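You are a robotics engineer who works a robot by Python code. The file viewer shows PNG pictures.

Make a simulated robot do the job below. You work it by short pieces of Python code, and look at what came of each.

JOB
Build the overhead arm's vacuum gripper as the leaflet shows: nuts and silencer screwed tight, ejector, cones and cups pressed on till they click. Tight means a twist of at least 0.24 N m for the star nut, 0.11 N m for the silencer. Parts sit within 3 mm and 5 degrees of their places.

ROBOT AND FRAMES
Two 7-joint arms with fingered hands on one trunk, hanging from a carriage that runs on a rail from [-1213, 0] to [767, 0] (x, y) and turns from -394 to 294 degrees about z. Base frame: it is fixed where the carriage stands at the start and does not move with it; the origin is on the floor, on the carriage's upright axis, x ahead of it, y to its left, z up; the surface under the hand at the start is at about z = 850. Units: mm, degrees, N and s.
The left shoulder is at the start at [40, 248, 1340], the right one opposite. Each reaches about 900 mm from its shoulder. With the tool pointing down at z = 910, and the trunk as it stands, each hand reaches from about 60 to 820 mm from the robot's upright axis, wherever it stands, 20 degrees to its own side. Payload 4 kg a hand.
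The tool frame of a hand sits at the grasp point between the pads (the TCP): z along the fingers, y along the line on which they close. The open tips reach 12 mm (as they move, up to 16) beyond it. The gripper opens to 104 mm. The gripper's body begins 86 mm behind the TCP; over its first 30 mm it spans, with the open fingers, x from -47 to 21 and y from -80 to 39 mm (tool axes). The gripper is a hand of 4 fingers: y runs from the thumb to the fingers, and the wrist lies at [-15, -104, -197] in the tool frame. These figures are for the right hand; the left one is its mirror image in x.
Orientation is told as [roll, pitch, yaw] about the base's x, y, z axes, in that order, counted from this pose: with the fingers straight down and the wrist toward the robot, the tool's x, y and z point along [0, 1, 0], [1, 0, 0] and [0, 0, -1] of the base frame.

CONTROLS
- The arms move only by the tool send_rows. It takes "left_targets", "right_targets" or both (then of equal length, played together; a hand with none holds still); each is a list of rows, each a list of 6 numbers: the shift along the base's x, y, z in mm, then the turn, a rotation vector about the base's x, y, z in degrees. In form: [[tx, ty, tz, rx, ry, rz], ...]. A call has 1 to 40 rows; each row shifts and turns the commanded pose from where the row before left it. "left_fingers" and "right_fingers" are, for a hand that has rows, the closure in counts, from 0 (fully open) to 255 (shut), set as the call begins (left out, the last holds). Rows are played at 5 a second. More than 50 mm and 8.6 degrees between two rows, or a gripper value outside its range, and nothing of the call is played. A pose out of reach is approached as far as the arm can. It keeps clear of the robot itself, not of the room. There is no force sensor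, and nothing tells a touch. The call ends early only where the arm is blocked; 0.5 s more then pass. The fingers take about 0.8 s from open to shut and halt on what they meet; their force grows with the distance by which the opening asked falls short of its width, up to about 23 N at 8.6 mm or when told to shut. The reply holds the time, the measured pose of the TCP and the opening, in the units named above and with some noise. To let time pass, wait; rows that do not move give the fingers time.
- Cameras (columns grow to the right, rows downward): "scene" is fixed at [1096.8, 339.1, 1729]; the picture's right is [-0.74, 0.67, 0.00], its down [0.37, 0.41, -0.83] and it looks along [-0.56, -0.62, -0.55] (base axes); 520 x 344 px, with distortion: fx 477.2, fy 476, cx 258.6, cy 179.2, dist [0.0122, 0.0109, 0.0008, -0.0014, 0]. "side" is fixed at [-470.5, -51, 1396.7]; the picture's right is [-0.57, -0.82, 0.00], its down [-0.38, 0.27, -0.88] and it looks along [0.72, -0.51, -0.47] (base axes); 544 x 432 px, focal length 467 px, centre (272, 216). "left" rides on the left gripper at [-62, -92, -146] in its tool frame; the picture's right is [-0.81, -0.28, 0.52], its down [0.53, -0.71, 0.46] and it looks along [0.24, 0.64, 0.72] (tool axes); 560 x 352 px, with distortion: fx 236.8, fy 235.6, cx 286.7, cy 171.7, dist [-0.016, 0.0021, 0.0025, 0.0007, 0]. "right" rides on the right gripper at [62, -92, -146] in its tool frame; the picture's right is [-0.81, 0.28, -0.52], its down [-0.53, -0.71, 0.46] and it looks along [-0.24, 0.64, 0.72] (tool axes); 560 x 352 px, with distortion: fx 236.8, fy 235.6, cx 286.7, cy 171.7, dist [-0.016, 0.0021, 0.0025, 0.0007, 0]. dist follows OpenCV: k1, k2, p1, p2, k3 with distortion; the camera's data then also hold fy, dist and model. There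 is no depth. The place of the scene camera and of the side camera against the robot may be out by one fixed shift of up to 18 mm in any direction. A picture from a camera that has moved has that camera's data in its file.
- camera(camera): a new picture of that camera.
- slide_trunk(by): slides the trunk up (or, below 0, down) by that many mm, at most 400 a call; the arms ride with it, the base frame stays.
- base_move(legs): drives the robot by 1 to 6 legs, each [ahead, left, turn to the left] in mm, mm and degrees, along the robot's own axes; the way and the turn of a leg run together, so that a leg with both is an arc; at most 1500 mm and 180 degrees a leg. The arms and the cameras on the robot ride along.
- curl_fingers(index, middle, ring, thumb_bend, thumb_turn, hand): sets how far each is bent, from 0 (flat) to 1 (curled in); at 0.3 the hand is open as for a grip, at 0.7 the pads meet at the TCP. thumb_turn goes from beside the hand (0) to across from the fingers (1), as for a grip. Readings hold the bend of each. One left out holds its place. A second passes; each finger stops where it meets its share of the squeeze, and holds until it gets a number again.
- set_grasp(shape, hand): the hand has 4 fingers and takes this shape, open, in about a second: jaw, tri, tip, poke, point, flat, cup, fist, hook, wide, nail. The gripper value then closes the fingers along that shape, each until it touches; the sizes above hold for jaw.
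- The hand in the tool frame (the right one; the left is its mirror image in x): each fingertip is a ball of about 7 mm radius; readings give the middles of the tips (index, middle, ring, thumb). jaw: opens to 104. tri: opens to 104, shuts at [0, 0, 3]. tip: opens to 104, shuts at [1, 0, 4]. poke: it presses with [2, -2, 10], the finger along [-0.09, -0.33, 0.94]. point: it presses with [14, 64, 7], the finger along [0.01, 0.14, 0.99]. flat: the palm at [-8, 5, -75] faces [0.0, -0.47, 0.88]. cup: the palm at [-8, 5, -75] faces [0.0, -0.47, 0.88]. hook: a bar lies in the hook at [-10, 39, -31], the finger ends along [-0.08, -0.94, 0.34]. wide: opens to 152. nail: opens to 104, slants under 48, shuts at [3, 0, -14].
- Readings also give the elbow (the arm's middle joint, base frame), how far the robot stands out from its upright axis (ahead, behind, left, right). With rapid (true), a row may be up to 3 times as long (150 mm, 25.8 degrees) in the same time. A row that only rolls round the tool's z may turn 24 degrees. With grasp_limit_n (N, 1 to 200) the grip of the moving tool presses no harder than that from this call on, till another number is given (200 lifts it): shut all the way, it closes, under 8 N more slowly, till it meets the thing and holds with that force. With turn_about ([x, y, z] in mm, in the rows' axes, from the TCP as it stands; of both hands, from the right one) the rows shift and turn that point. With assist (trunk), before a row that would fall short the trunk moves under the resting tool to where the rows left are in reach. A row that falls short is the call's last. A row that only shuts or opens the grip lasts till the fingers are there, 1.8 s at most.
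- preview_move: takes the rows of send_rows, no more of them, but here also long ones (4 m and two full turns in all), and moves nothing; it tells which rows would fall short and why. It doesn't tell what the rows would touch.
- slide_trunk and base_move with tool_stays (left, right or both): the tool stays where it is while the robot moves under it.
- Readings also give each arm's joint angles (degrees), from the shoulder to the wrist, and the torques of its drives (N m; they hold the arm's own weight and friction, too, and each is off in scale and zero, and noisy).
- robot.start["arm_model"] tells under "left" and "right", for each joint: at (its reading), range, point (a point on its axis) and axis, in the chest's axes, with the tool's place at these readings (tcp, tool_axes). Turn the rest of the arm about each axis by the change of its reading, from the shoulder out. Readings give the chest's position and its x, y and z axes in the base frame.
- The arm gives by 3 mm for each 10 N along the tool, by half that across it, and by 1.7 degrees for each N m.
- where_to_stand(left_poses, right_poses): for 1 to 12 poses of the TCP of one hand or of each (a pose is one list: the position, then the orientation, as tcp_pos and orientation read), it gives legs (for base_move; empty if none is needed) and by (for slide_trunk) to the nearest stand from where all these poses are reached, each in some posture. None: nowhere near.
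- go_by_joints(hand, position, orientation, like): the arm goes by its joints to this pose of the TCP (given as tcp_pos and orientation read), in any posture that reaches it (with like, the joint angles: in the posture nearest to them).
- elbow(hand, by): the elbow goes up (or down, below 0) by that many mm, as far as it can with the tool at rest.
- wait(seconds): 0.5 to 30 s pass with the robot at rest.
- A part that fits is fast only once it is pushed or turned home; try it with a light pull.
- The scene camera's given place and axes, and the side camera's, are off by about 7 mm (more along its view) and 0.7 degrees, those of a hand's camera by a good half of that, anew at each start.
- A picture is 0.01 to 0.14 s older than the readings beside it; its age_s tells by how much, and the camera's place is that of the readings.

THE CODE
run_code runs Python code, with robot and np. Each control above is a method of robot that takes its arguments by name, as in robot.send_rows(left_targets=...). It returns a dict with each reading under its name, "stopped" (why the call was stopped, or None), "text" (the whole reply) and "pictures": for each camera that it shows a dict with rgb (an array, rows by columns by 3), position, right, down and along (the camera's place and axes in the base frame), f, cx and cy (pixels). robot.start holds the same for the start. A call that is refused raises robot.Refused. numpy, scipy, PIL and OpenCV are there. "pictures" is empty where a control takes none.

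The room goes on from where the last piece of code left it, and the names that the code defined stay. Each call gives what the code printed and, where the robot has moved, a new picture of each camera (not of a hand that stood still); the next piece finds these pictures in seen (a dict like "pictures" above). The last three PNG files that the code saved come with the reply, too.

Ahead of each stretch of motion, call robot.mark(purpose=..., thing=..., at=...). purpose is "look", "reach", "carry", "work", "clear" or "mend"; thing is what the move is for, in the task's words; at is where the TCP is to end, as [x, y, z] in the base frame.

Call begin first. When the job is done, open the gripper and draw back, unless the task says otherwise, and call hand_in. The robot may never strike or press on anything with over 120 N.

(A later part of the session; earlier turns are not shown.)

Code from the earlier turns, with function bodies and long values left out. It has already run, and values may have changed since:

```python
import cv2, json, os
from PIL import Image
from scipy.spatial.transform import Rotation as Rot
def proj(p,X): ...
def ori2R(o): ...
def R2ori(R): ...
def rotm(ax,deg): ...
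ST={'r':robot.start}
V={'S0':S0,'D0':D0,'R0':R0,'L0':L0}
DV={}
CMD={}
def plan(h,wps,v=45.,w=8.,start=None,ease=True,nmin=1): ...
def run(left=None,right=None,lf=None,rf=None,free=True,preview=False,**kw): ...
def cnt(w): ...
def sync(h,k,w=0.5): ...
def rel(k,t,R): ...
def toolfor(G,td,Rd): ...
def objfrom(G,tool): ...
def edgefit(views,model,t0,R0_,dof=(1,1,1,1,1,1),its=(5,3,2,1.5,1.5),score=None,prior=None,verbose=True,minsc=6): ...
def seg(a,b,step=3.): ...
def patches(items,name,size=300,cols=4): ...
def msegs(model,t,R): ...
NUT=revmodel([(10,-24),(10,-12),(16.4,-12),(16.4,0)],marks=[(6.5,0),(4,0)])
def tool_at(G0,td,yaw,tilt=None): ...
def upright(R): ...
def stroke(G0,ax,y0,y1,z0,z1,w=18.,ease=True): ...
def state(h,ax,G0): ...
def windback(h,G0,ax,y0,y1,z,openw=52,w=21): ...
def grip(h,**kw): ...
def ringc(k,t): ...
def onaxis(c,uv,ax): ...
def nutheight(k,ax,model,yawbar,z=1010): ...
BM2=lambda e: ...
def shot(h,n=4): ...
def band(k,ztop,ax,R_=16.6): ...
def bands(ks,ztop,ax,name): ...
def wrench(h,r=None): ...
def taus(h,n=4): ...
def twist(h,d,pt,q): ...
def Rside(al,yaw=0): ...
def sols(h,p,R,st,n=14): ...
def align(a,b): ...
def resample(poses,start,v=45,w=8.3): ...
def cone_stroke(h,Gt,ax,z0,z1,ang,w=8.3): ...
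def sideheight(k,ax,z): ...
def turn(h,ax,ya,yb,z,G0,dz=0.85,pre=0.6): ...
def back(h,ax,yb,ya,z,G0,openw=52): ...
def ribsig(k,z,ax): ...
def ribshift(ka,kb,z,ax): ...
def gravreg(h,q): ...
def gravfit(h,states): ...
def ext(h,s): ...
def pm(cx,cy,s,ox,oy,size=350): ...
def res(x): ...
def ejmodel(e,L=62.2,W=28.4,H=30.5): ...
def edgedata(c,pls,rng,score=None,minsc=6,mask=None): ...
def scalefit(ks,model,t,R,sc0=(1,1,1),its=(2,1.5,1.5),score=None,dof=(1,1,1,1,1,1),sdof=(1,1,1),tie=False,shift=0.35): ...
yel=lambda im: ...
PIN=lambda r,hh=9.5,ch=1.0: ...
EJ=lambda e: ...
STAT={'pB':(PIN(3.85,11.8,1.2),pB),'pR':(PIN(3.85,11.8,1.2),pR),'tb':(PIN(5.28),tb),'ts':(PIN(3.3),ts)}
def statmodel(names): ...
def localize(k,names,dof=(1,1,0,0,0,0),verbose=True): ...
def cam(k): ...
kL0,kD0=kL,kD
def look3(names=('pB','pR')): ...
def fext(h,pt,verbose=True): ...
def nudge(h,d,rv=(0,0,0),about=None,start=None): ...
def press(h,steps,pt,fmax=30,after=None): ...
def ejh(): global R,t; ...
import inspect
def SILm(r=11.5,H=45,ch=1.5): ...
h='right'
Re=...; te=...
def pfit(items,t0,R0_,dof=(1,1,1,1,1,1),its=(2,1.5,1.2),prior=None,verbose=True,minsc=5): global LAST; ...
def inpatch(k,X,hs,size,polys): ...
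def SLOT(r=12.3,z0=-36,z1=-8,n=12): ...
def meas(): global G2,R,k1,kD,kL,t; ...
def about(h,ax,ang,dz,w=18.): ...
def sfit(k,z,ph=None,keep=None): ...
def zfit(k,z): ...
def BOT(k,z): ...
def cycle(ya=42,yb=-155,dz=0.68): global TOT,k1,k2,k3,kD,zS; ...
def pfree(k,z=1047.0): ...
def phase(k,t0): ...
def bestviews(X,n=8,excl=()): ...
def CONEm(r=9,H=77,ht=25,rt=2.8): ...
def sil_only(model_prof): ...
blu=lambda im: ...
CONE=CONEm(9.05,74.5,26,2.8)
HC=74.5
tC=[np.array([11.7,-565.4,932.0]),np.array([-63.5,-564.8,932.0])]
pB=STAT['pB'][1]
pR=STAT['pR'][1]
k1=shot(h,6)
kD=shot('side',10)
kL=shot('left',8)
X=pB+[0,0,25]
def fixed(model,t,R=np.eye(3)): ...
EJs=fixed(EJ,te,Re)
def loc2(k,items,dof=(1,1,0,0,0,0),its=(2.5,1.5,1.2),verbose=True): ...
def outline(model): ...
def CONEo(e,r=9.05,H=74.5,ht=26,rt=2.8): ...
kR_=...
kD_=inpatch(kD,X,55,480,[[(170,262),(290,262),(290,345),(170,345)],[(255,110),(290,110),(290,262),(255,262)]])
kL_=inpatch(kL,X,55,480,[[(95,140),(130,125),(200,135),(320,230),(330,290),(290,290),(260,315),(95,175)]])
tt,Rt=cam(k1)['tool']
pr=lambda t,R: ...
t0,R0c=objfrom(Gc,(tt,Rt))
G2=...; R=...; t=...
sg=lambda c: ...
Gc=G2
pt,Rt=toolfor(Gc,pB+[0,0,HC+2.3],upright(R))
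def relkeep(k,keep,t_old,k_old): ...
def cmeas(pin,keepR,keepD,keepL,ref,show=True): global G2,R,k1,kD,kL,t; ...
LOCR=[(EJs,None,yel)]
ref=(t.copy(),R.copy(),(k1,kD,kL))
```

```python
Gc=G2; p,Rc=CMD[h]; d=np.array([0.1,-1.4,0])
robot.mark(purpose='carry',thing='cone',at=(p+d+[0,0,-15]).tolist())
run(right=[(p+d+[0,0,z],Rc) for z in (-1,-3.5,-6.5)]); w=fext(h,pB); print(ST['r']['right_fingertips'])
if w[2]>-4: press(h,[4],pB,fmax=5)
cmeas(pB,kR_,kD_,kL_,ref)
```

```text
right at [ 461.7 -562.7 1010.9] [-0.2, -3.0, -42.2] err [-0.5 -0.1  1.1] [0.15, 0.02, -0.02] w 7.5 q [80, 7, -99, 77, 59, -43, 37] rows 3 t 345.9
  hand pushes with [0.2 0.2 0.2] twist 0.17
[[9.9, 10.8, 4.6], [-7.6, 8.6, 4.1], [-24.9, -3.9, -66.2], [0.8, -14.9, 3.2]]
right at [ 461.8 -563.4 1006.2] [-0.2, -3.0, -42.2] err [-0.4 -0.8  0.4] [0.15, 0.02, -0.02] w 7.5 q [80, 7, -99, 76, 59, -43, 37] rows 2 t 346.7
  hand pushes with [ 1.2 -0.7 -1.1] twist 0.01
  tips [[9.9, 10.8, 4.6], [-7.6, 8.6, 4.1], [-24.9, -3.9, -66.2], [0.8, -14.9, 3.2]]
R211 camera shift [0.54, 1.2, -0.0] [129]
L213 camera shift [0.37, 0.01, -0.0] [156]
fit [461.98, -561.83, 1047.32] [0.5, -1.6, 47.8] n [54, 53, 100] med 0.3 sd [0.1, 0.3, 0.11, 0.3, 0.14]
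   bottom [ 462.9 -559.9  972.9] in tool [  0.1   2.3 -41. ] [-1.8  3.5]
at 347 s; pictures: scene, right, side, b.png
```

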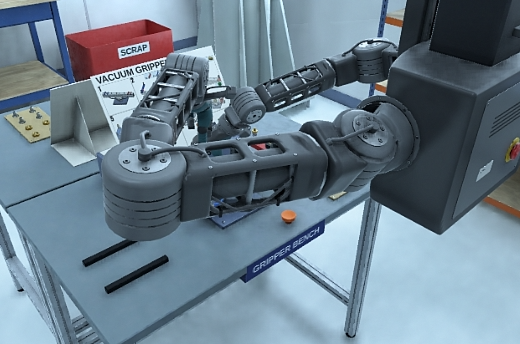

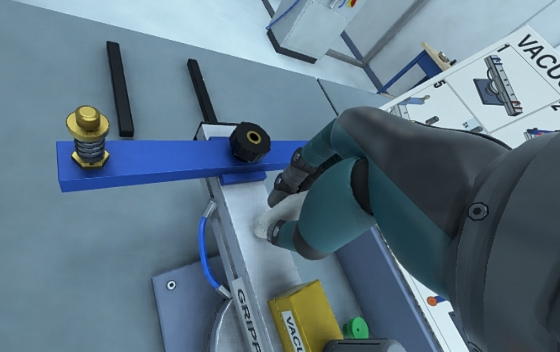

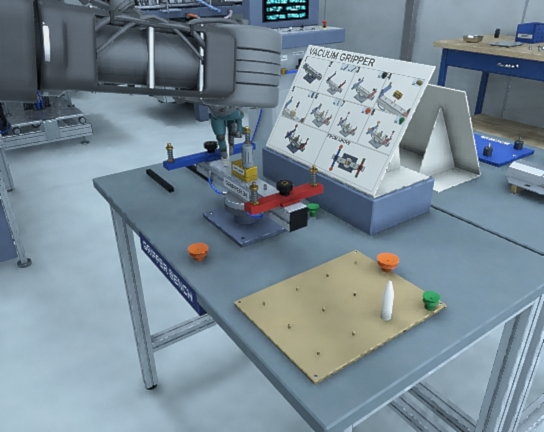

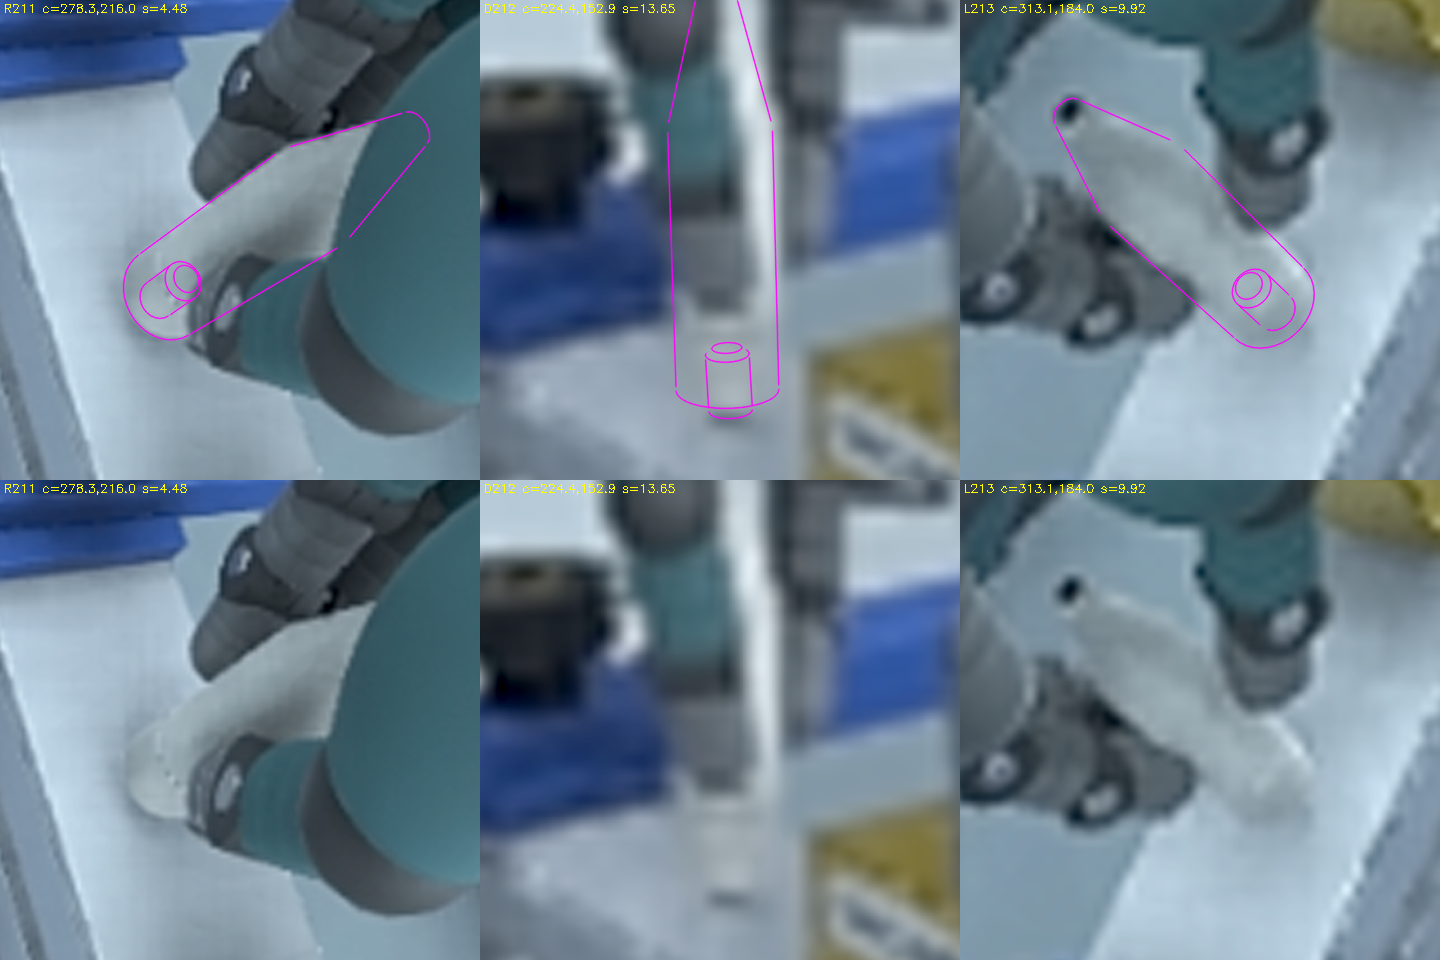

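```python
robot.mark(purpose='work',thing='cone',at=(CMD[h][0]+[0,0,-4]).tolist())
press(h,[5,4,3,3],pB,fmax=16)
cmeas(pB,kR_,kD_,kL_,ref)
```

```text
right at [ 461.9 -563.7 1004. ] [-0.3, -3.1, -42.3] err [-0.3 -1.1  3.2] [0.01, 0.02, -0.13] w 7.4 q [79, 6, -99, 76, 58, -42, 37] rows 2 t 347.6
  hand pushes with [ 0.4 -0.2 -3.2] twist 0.06
  tips [[10.5, 9.1, 3.9], [-8.1, 6.2, 3.9], [-24.9, -3.9, -66.2], [0.5, -14.6, 3.3]]
right at [ 463.6 -560.7 1003. ] [0.0, -3.1, -42.0] err [1.4 1.9 6.2] [0.23, -0.18, 0.19] w 7.9 q [79, 6, -99, 76, 58, -42, 37] rows 2 t 348.2
  hand pushes with [ 1.  -5.5 -9.9] twist 0.04
  tips [[6.0, 9.6, 3.9], [-12.5, 5.4, 2.2], [-24.9, -3.9, -66.2], [-1.5, -15.4, 2.1]]
right at [ 463.8 -561.1 1002.6] [0.0, -3.1, -42.0] err [1.6 1.5 8.8] [0.23, -0.18, 0.19] w 8.1 q [79, 6, -99, 76, 58, -42, 37] rows 2 t 348.8
  hand pushes with [  3.   -7.6 -15.6] twist -0.04
  tips [[6.0, 8.7, 3.6], [-12.5, 5.4, 2.2], [-24.9, -3.9, -66.2], [-1.5, -15.4, 2.1]]
right at [ 461.5 -565.6 1002.3] [-0.5, -3.3, -42.2] err [-0.7 -3.  11.5] [-0.27, 0.0, -0.04] w 6.5 q [79, 6, -99, 76, 58, -42, 37] rows 2 t 349.5
  hand pushes with [  6.   -2.2 -18.4] twist 0.04
  tips [[10.7, 8.4, 4.4], [-6.0, 6.6, 3.6], [-24.9, -3.9, -66.2], [1.8, -17.2, 3.2]]
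R214 camera shift [0.32, 0.06, -0.0] [96]
L216 camera shift [-0.55, 0.72, -0.0] [157]
fit [463.21, -561.05, 1043.88] [0.6, 0.2, 47.7] n [41, 45, 107] med 0.37 sd [0.11, 0.32, 0.12, 0.37, 0.15]
   bottom [ 462.5 -560.7  969.4] in tool [  4.1   0.6 -41. ] [-0.3  3.9]
at 350 s; pictures: scene, right, side, b.png
```

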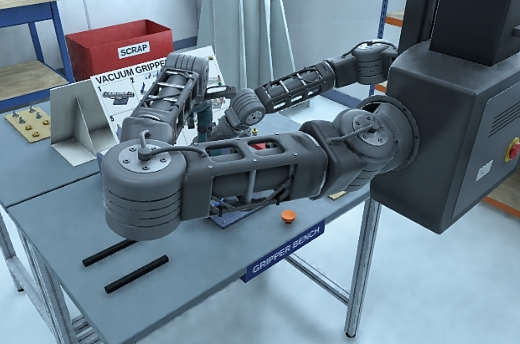

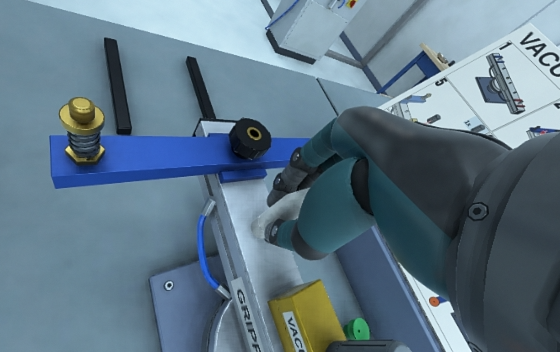

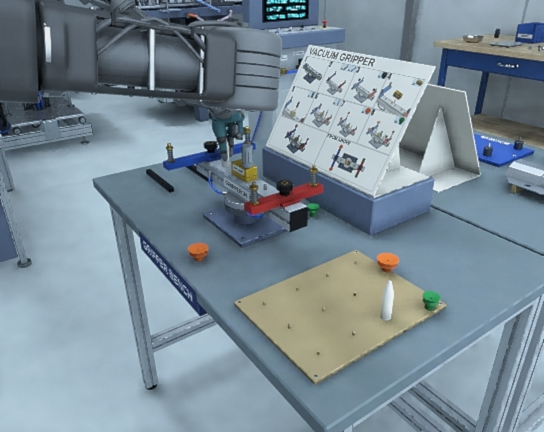

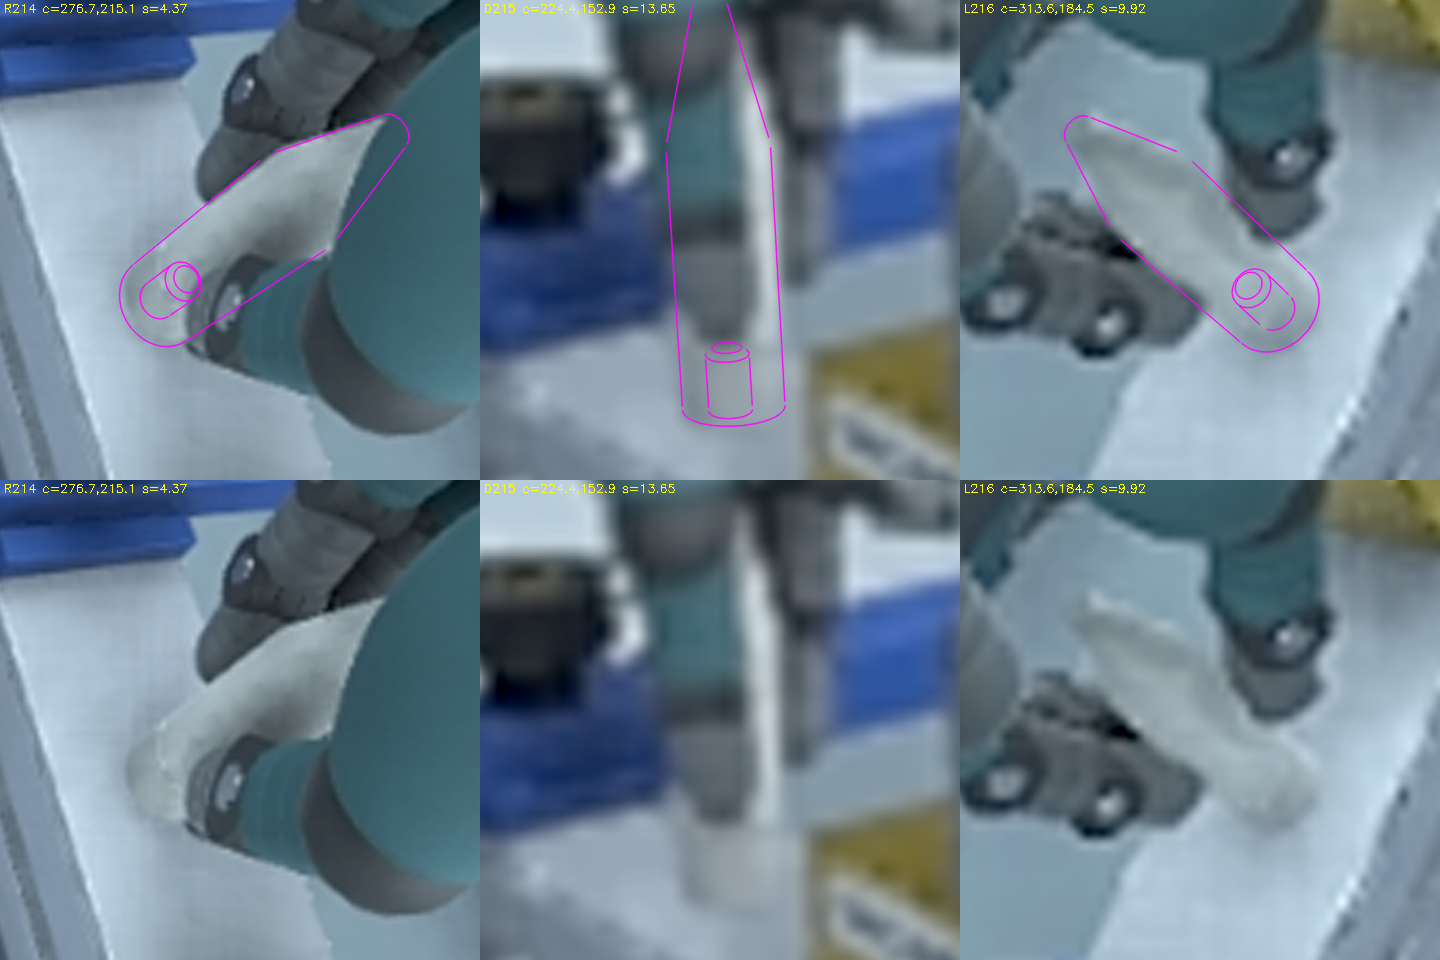

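```python
p,Rc=CMD[h]
robot.mark(purpose='work',thing='cone',at=(p+[0,0,15]).tolist())
run(right=[(p+[0,0,z],Rc) for z in (5,10,13.5,15.5)]); fext(h,pB); print(ST['r']['right_fingertips'])
cmeas(pB,kR_,kD_,kL_,ref)
```

```text
right at [ 459.9 -563.3 1002.9] [-0.6, -2.9, -42.3] err [-2.3 -0.7 -3.4] [-0.08, 0.37, -0.14] w 6.2 q [81, 6, -100, 77, 59, -42, 38] rows 4 t 350.5
  hand pushes with [-0.4  4.4  7.6] twist -0.07
[[11.1, 10.5, 3.6], [-6.0, 8.4, 4.3], [-24.9, -3.9, -66.2], [2.0, -13.7, 3.7]]
R217 camera shift [0.75, 0.58, -0.0] [123]
L219 camera shift [-1.04, -0.26, -0.0] [157]
fit [463.15, -558.68, 1044.47] [-0.6, 1.0, 47.7] n [39, 51, 91] med 0.33 sd [0.1, 0.27, 0.11, 0.31, 0.15]
   bottom [ 462.9 -560.2  970. ] in tool [  4.    1.4 -41.2] [0.4 2.2]
at 351 s; pictures: scene, side, b.png
```

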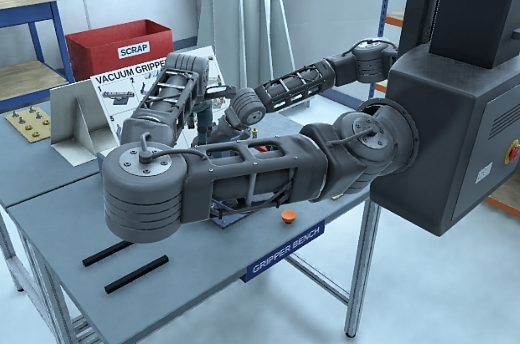

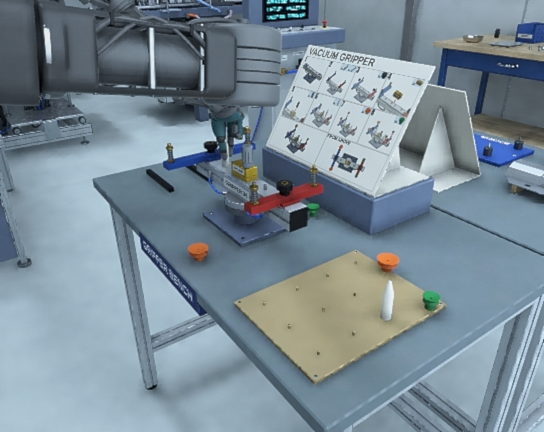

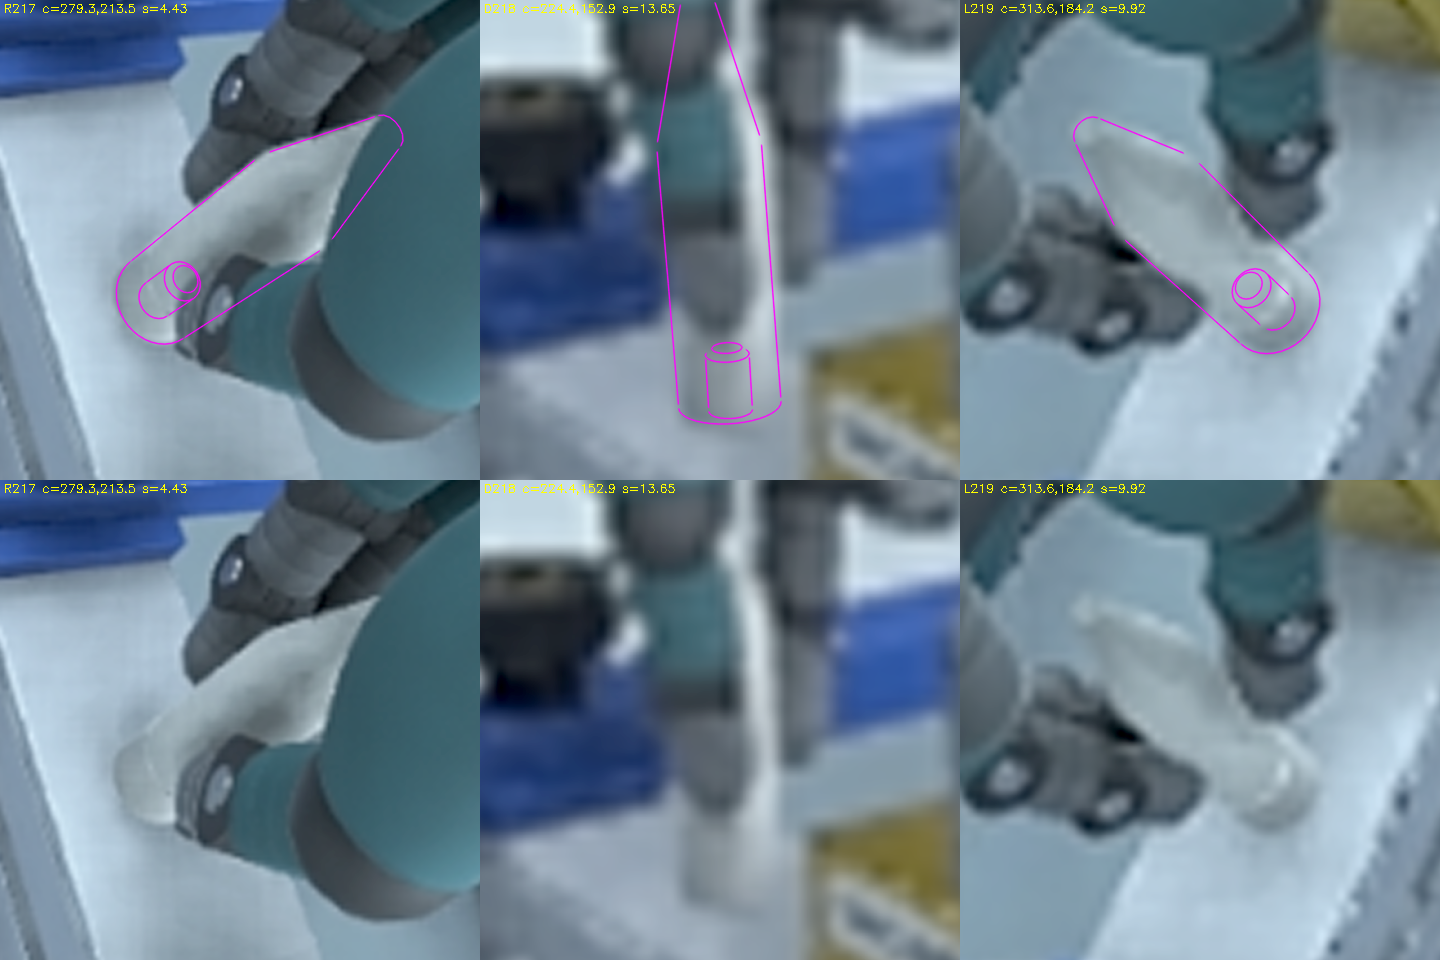

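```python
p,Rc=CMD[h]; p0=p+[0.5,0.8,-3]
robot.mark(purpose='clear',thing='cone',at=[455,-561,1075])
ps=[(p0,Rc),(p0,Rc)]+plan(h,[([463,-561.3,1035],[0,-1,-43]),([456,-561,1076],[0,0,-46])],v=24,start=(p0,Rc))
run(right=ps,rf=cnt(40))
k1=shot(h,6); kD=shot('side',10); kL=shot('left',8); V[kD]['shift']=V[kD0]['shift']; loc2(k1,LOCR); loc2(kL,[(EJs,None,yel)]); kCB=(k1,kD,kL)
t,R=pfit([(k,CONEo,'edge',None,None) for k in (k1,kD,kL)],pB+[0,0,63],np.eye(3),dof=(1,1,1,1,1,0),its=(2,1.5,1.2)); print(t-HC*R[:,2])
sg=lambda c:[t+pl@R.T for pl in CONEo(R.T@(c['position']-t))]
patches([(k,pB+[0,0,25],50,sg) for k in [k1,kD,kL]]+[(k,pB+[0,0,25],50,[]) for k in [k1,kD,kL]],'b.png',size=480,cols=3)
```

```text
right at [ 455.  -561.1 1077.1] [-0.1, 0.2, -45.8] err [-1.  -0.1  1.1] [0.07, 0.21, 0.2] w 41.2 q [87, 7, -96, 80, 66, -52, 38] rows 7 t 352.4
R220 camera shift [1.07, 1.64, -0.0] [162]
L222 camera shift [-1.23, -0.05, -0.0] [176]
fit [462.87, -559.62, 1044.43] [-0.1, 0.5, -0.0] n [125, 106, 125] med 0.21 sd [0.08, 0.14, 0.2, 0.14, 0.11]
[ 462.3 -559.7  969.9]
at 352 s; pictures: scene, right, side, b.png
```

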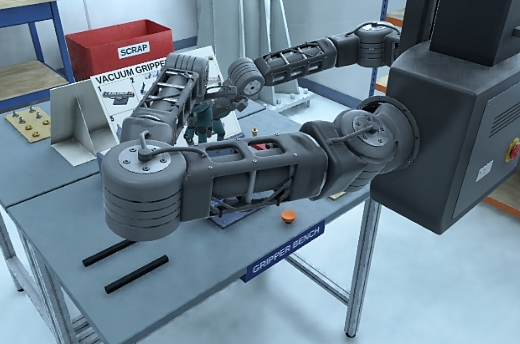

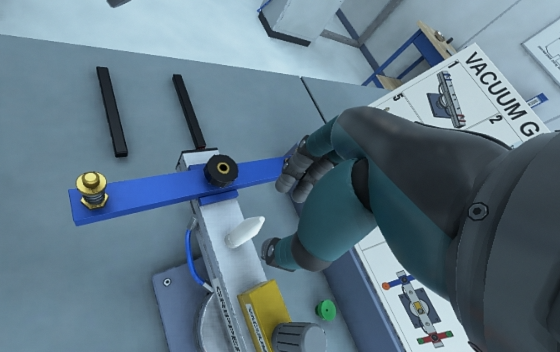

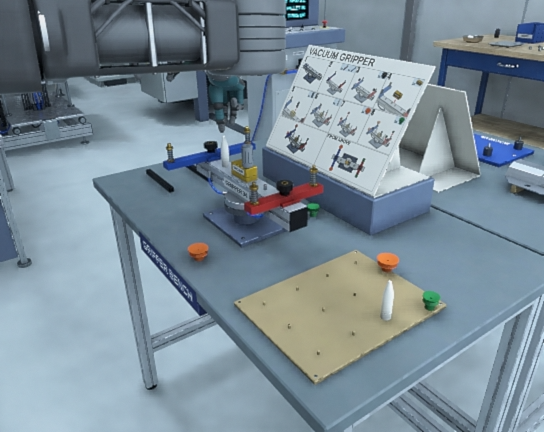

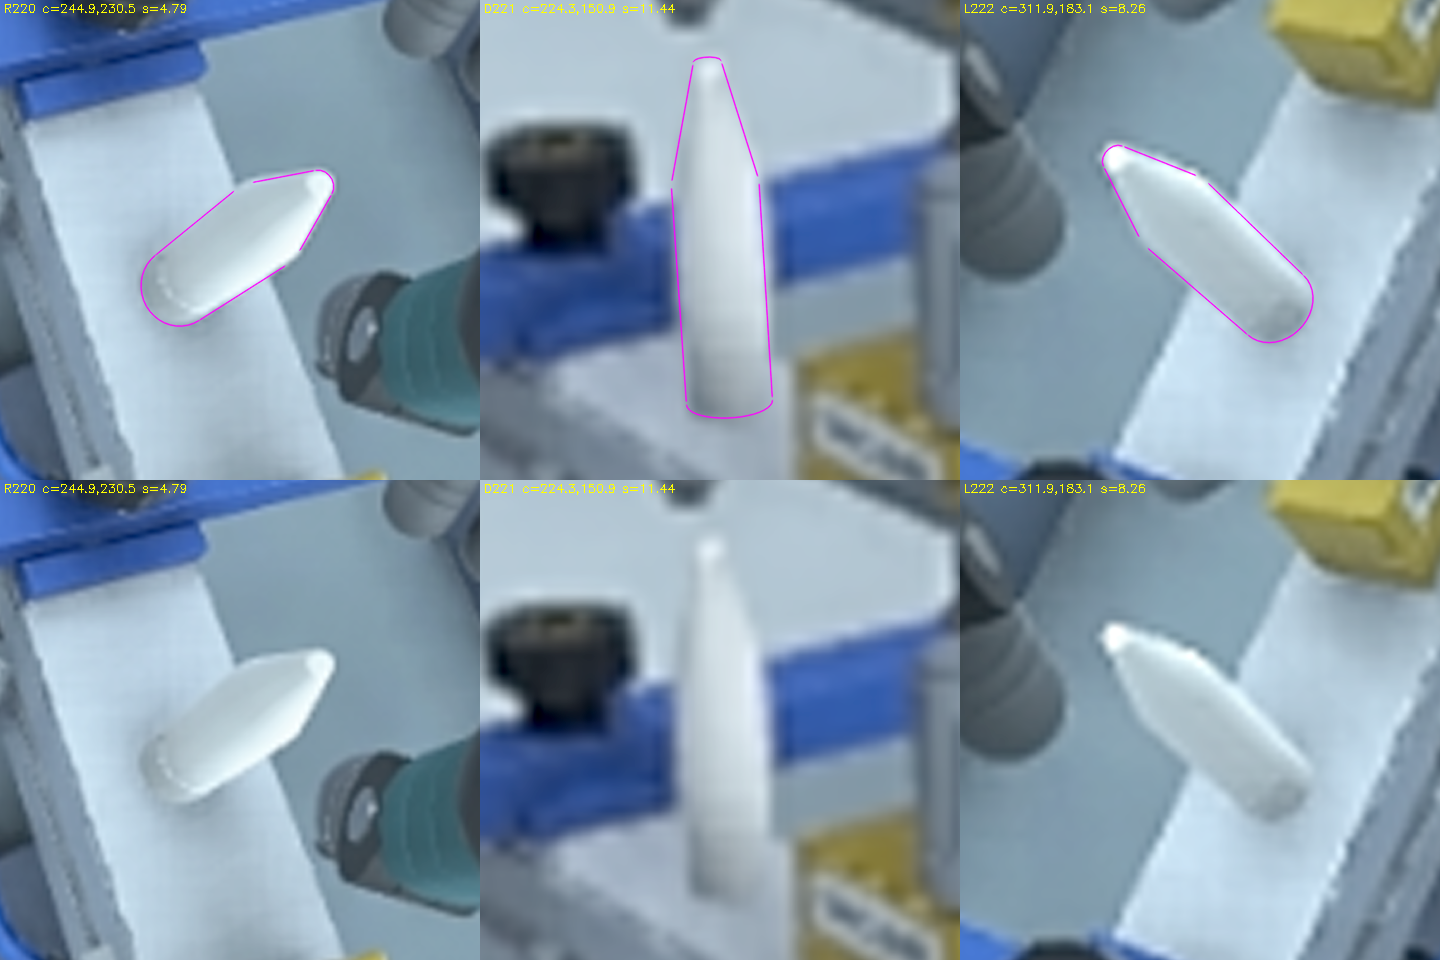

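```python
STAT['cB']=(CONE,np.array([462.9,-560.0,1044.2]))
sync(h,k1,0.5)
G0=np.array([0.0,-1.0,-41.0]); pg,Rg=tool_at(G0,tC[1]+[0.4,0,0],-70)
robot.mark(purpose='reach',thing='cone',at=pg.tolist())
run(right=plan(h,[([400,-561,1082],[0,0,-50]),([220,-562,1078],[0,0,-58]),([20,-565,1030],[0,0,-68]),(pg+[3,0,90],Rg),(pg+[0,0,62],Rg)],v=45))
k1=shot(h,6); kD=shot('side',8); V[kD]['shift']=V[kD0]['shift']
t1,_=edgefit([cam(k1)],CONE,tC[1],np.eye(3),dof=(1,1,0,0,0,0),its=(4,2,1.5)); print(rel(k1,t1,np.eye(3))[0]); kC2=k1
patches([(k,tC[1]-[0,0,30],60,(lambda c:[t1+pl for pl in CONE(c['position']-t1)])) for k in [k1,kD]],'b.png',size=480,cols=2)
```

```text
right at [ -64.8 -567.2  953.2] [-0.3, -0.2, -70.1] err [-2.  -1.5  0.2] [-0.29, 0.21, -0.1] w 41.2 q [76, 70, -103, 96, 70, -29, 18] rows 15 t 355.8
fit [-63.61, -565.69, 932.0] [0.0, 0.0, 0.0] n 146 med 0.2 sd [0.04, 0.1]
[ 1.5 -0.5 20.8]
at 356 s; pictures: scene, right, side, b.png
```

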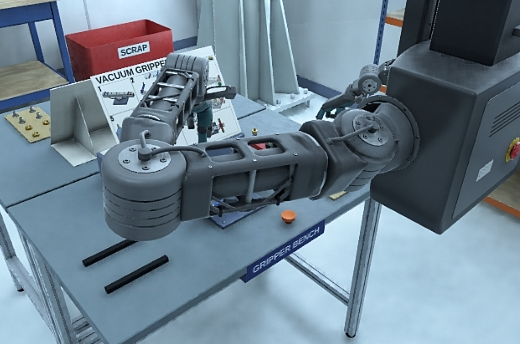

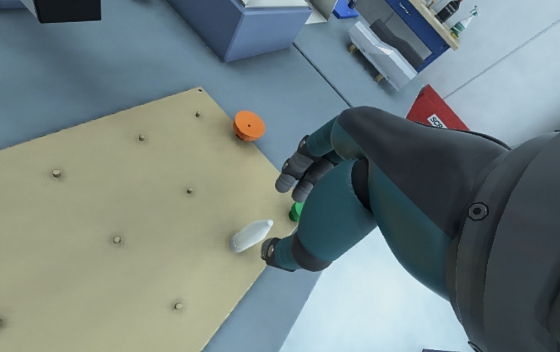

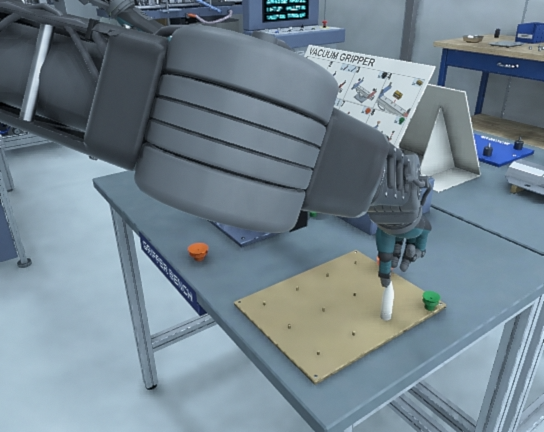

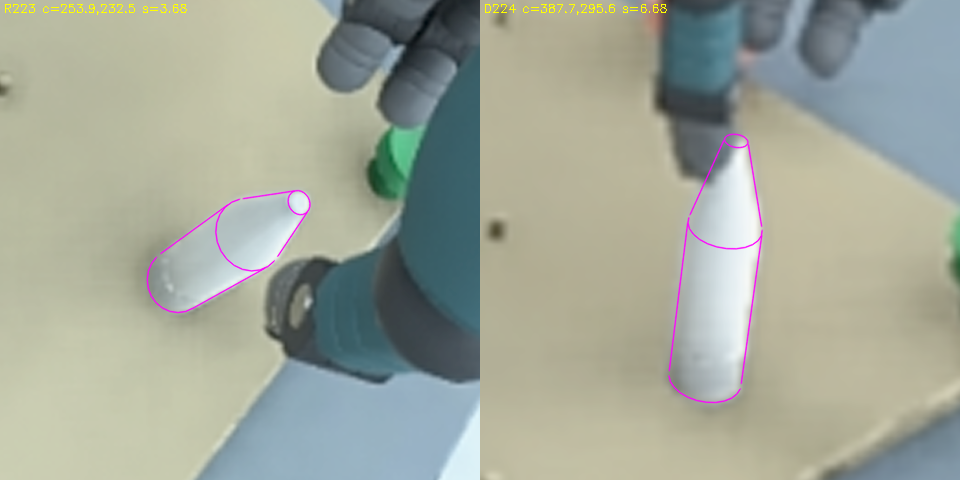

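```python
sync(h,k1,0.8)
pg,Rg=tool_at(G0,t1,-70)
robot.mark(purpose='reach',thing='cone',at=pg.tolist())
run(right=plan(h,[(pg+[0,0,35],Rg),(pg,Rg)],v=20))
k2=shot(h,4)
t2,_=edgefit([cam(k2)],CONE,t1,np.eye(3),dof=(1,1,0,0,0,0),its=(3,2,1.5)); g=rel(k2,t2,np.eye(3))[0]; print(g)
if np.linalg.norm(g[:2]-G0[:2])<1.8:
    grip(h); print(ST['r']['right_fingertips'])
k3=shot(h,6); kD=shot('side',8); V[kD]['shift']=V[kD0]['shift']
patches([(k,tC[1]-[0,0,35],50,(lambda c:[t2+pl for pl in CONE(c['position']-t2)])) for k in [k2,k3,kD]],'b.png',size=480,cols=3)
```

```text
right at [ -62.6 -567.6  890.2] [0.3, 0.1, -70.0] err [ 0.7 -1.  -0.8] [0.2, -0.25, -0.0] w 41.2 q [73, 65, -107, 89, 68, -21, 20] rows 5 t 357.1
fit [-63.4, -565.34, 932.0] [0.0, 0.0, 0.0] n 104 med 0.23 sd [0.06, 0.22]
[  0.3  -1.7 -41.4]
right at [ -62.8 -567.6  890.4] [0.2, 0.1, -70.0] err [ 0.5 -1.  -0.6] [0.16, -0.15, -0.0] w 10.8 q [73, 65, -107, 89, 68, -21, 20] rows 1 t 359.2
[[8.9, 11.8, 3.7], [-7.8, 11.7, 4.6], [-25.1, -6.8, -59.8], [0.6, -12.3, 2.2]]
at 359 s; pictures: scene, right, side, b.png
```

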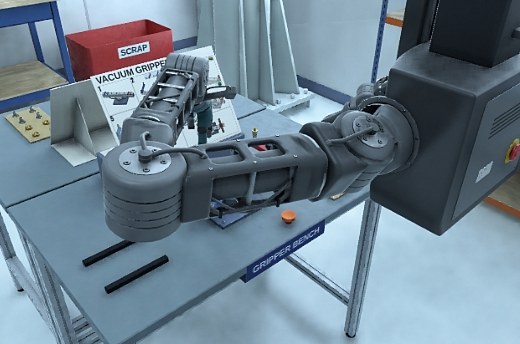

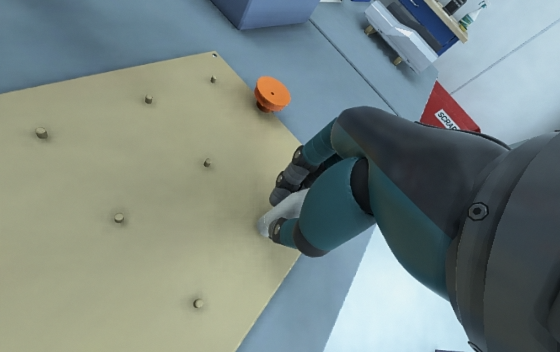

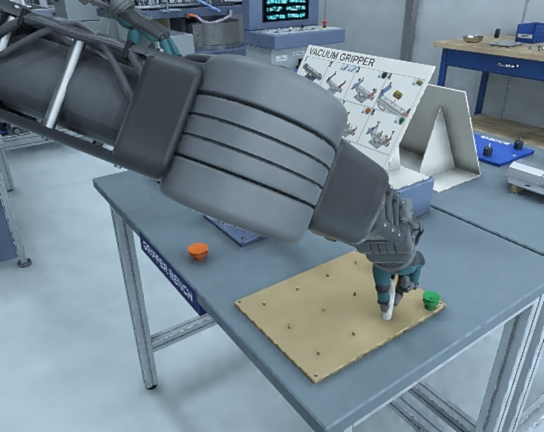

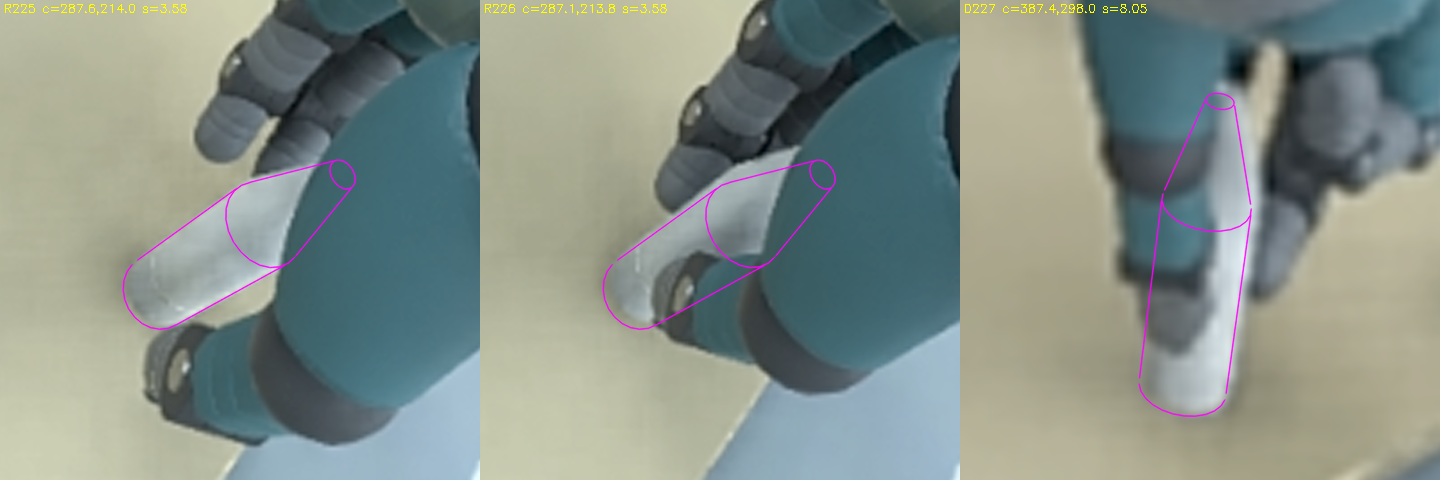

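```python
X=tC[1]-[0,0,35]
kRa=inpatch(k3,X,50,480,[[(112,280),(240,150),(305,135),(305,165),(250,195),(150,290),(160,335),(125,335)]])
kDa=inpatch(kD,X,50,480,[[(170,360),(300,360),(300,430),(170,430)],[(270,310),(300,310),(300,360),(260,360)],[(275,85),(305,85),(310,190),(285,190)]])
tt,Rt=cam(k3)['tool']; pr=lambda t,R:np.repeat(np.array([((Rt.T@(t-tt))[2]+41.4)/0.5*2]),16)/4
t,R=pfit([(k3,CONEo,'edge',kRa,None),(kD,CONEo,'edge',kDa,None)],t2+[1,-4,0],rotm([3,1,0]) if False else Rot.from_rotvec(np.radians([3,1,0])).as_matrix(),dof=(1,1,1,1,1,0),prior=pr,its=(3,2,1.5,1.2)); Gc=rel(k3,t,R); print(Gc[0],np.degrees(Gc[1][:2,2]),t-HC*R[:,2])
p,Rc=CMD[h]
Rd=upright(ori2R([0,0,-60])@Gc[1]); pt,Rt=toolfor(Gc,pR+[0,0,HC+6],Rd); print(pt,R2ori(Rt))
assert np.abs(np.degrees(Gc[1][:2,2])).max()<7
robot.mark(purpose='carry',thing='cone',at=pt.tolist())
up=[(p+[0,0,z],Rc) for z in (3,9,19)]
ps=up+plan(h,[(p+[4,0,55],Rc),([20,-562,1010],[0,0,-67]),([140,-560,1066],[0,0,-63]),([240,-560,1072],Rt),(pt+[-3,0,32],Rt),(pt,Rt)],v=44,start=up[-1])
print(len(ps)); run(right=ps); print(ST['r']['right_fingertips'])
k1=shot(h,6); kD=shot('side',10); kL=shot('left',8); V[kD]['shift']=V[kD0]['shift']; loc2(k1,LOCR); loc2(kL,[(EJs,None,yel)]); V[kL]['shift']=V[kL]['shift']+np.array([0.3,0.1,0]); print(k1,kD,kL)
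t,R=objfrom(Gc,cam(k1)['tool']); print(t)
sg=lambda c:[t+pl@R.T for pl in CONEo(R.T@(c['position']-t))]+[STAT[n][1]+pl for n in ('pR','sil') for pl in STAT[n][0](c['position']-STAT[n][1])]
X=pR+[0,0,25]
patches([(k,X,55,sg) for k in [k1,kD,kL]]+[(k,X,55,[]) for k in [k1,kD,kL]],'b.png',size=480,cols=3)
```

```text
fit [-61.99, -572.47, 932.21] [5.4, 0.9, 0.1] n [54, 48] med 0.15 sd [0.12, 0.27, 0.07, 0.29, 0.15]
[ -0.6   5.6 -41.3] [-0.7  5.2] [ -63.2 -565.5  858. ]
[ 292.1 -558.7 1019.4] [ -0.7  -5.2 -60. ]
15
right at [ 292.9 -557.5 1019.9] [-0.8, -5.2, -60.1] err [0.8 1.2 0.5] [-0.02, 0.06, -0.14] w 8.7 q [81, 33, -100, 104, 42, -51, 60] rows 15 t 362.7
[[9.7, 11.1, 4.0], [-9.3, 10.4, 4.7], [-26.0, -4.3, -64.7], [-0.9, -11.8, 2.4]]
R228 camera shift [0.99, 1.66, -0.0] [166]
L230 camera shift [-0.08, -0.2, -0.0] [174]
R228 D229 L230
[ 294.8 -558.1 1062.1]
at 363 s; pictures: scene, right, side, b.png
```

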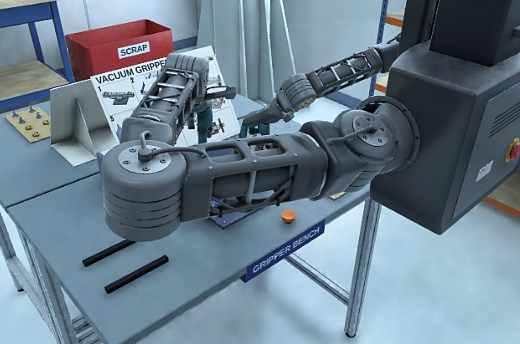

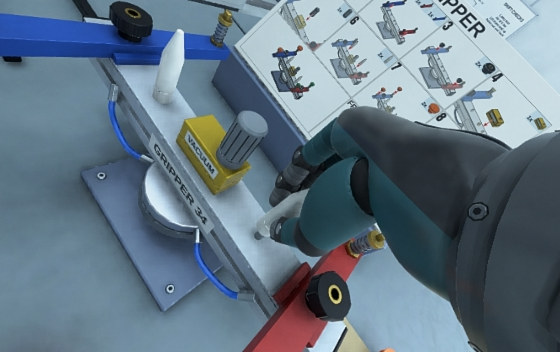

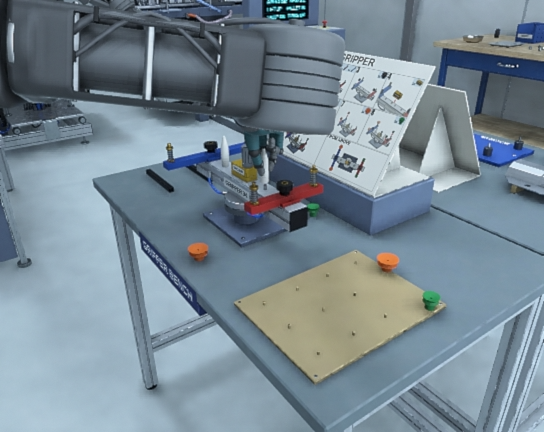

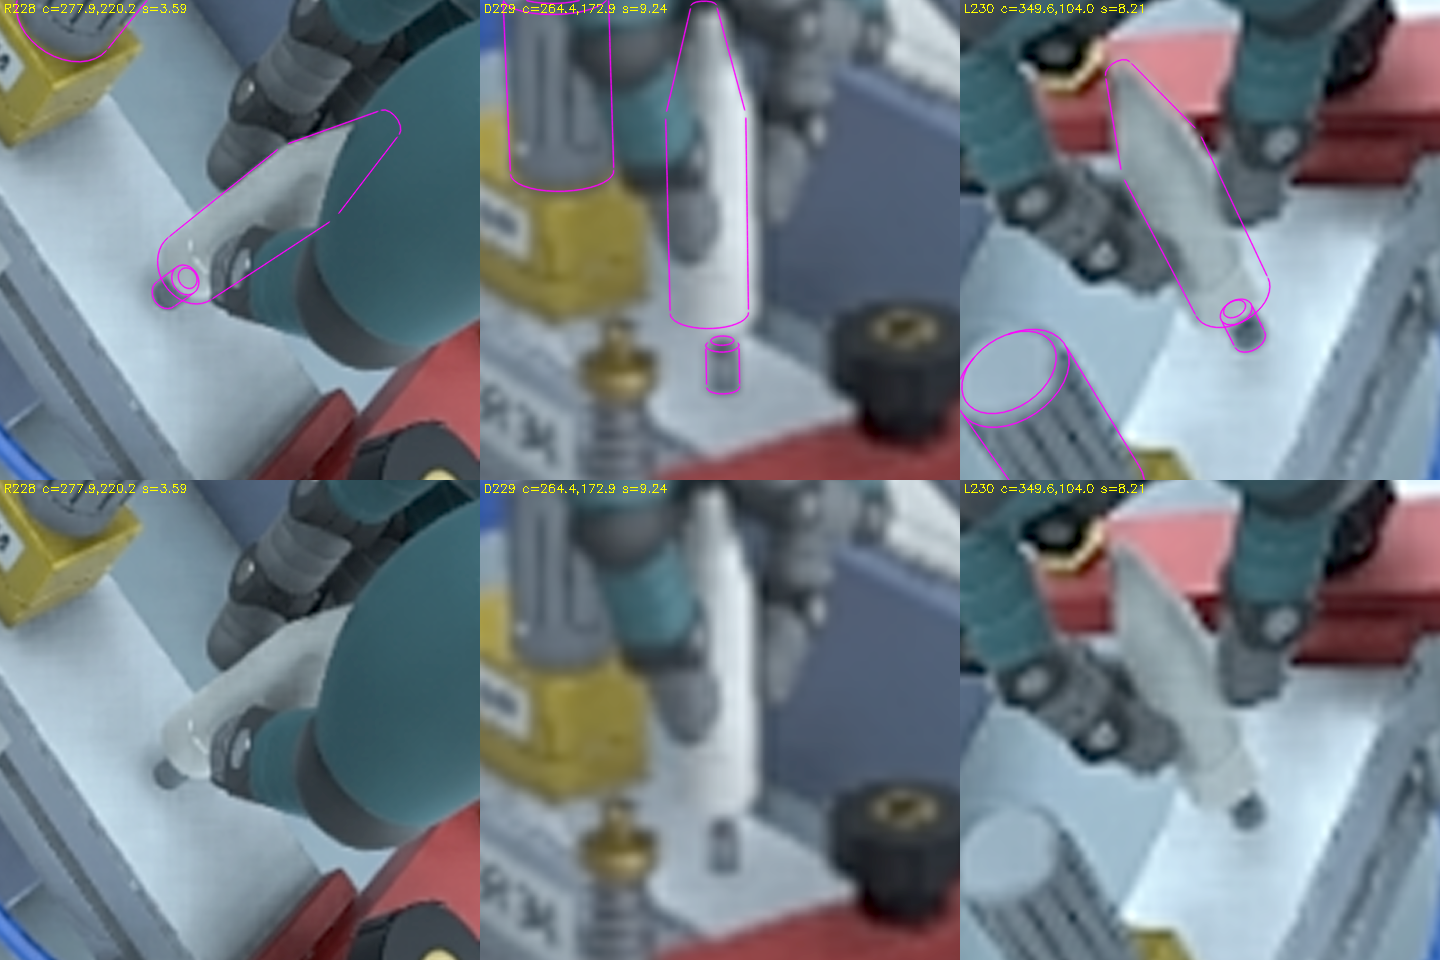

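```python
kR_=inpatch(k1,X,55,480,[[(145,250),(275,130),(345,115),(340,145),(290,175),(190,262),(155,268)],[(182,288),(208,288),(208,312),(182,312)]])
kD_=inpatch(kD,X,55,480,[[(175,272),(300,272),(300,336),(175,336)],[(235,10),(290,10),(295,272),(255,272)]])
kL_=inpatch(kL,X,55,480,[[(135,50),(200,50),(262,170),(255,215),(330,260),(325,300),(280,300),(255,335),(225,335),(135,170)]])
tt,Rt=cam(k1)['tool']; pr=lambda t,R:np.repeat(np.array([((Rt.T@(t-tt))[2]-Gc[0][2])/0.8*2]),16)/4
t0,R0c=objfrom(Gc,(tt,Rt))
for items in ([(k1,CONEo,'edge',kR_,None),(kD,CONEo,'edge',kD_,None)],[(kD,CONEo,'edge',kD_,None),(kL,CONEo,'edge',kL_,None)],[(k1,CONEo,'edge',kR_,None),(kD,CONEo,'edge',kD_,None),(kL,CONEo,'edge',kL_,None)]):
    t,R=pfit(items,t0+[-1,-1.5,0],R0c,dof=(1,1,1,1,1,0),prior=pr,its=(2.5,2,1.5,1.2)); G2=rel(k1,t,R); print('   bottom',t-HC*R[:,2],'in tool',G2[0],np.degrees(G2[1][:2,2]))
sg=lambda c:[t+pl@R.T for pl in CONEo(R.T@(c['position']-t))]+[STAT[n][1]+pl for n in ('pR',) for pl in STAT[n][0](c['position']-STAT[n][1])]
patches([(k,X,42,sg) for k in [k1,kD,kL]]+[(k,X,42,[]) for k in [k1,kD,kL]],'b.png',size=480,cols=3)
```

```text
fit [294.24, -559.03, 1061.89] [-1.0, -0.4, 9.8] n [55, 69] med 0.15 sd [0.11, 0.23, 0.13, 0.25, 0.16]
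   bottom [ 294.9 -560.2  987.4] in tool [ -1.5   6.1 -41.1] [-0.7  4.1]
fit [293.92, -558.56, 1061.84] [-1.5, -0.3, 9.8] n [69, 102] med 0.19 sd [0.27, 0.19, 0.13, 0.24, 0.32]
   bottom [ 294.7 -560.4  987.4] in tool [ -1.5   5.5 -41.1] [-0.5  3.6]
fit [294.28, -558.7, 1061.76] [-1.2, -0.3, 9.8] n [55, 69, 101] med 0.21 sd [0.11, 0.2, 0.14, 0.22, 0.15]
   bottom [ 294.9 -560.2  987.3] in tool [ -1.2   5.8 -41. ] [-0.5  3.8]
at 363 s; pictures: b.png
```

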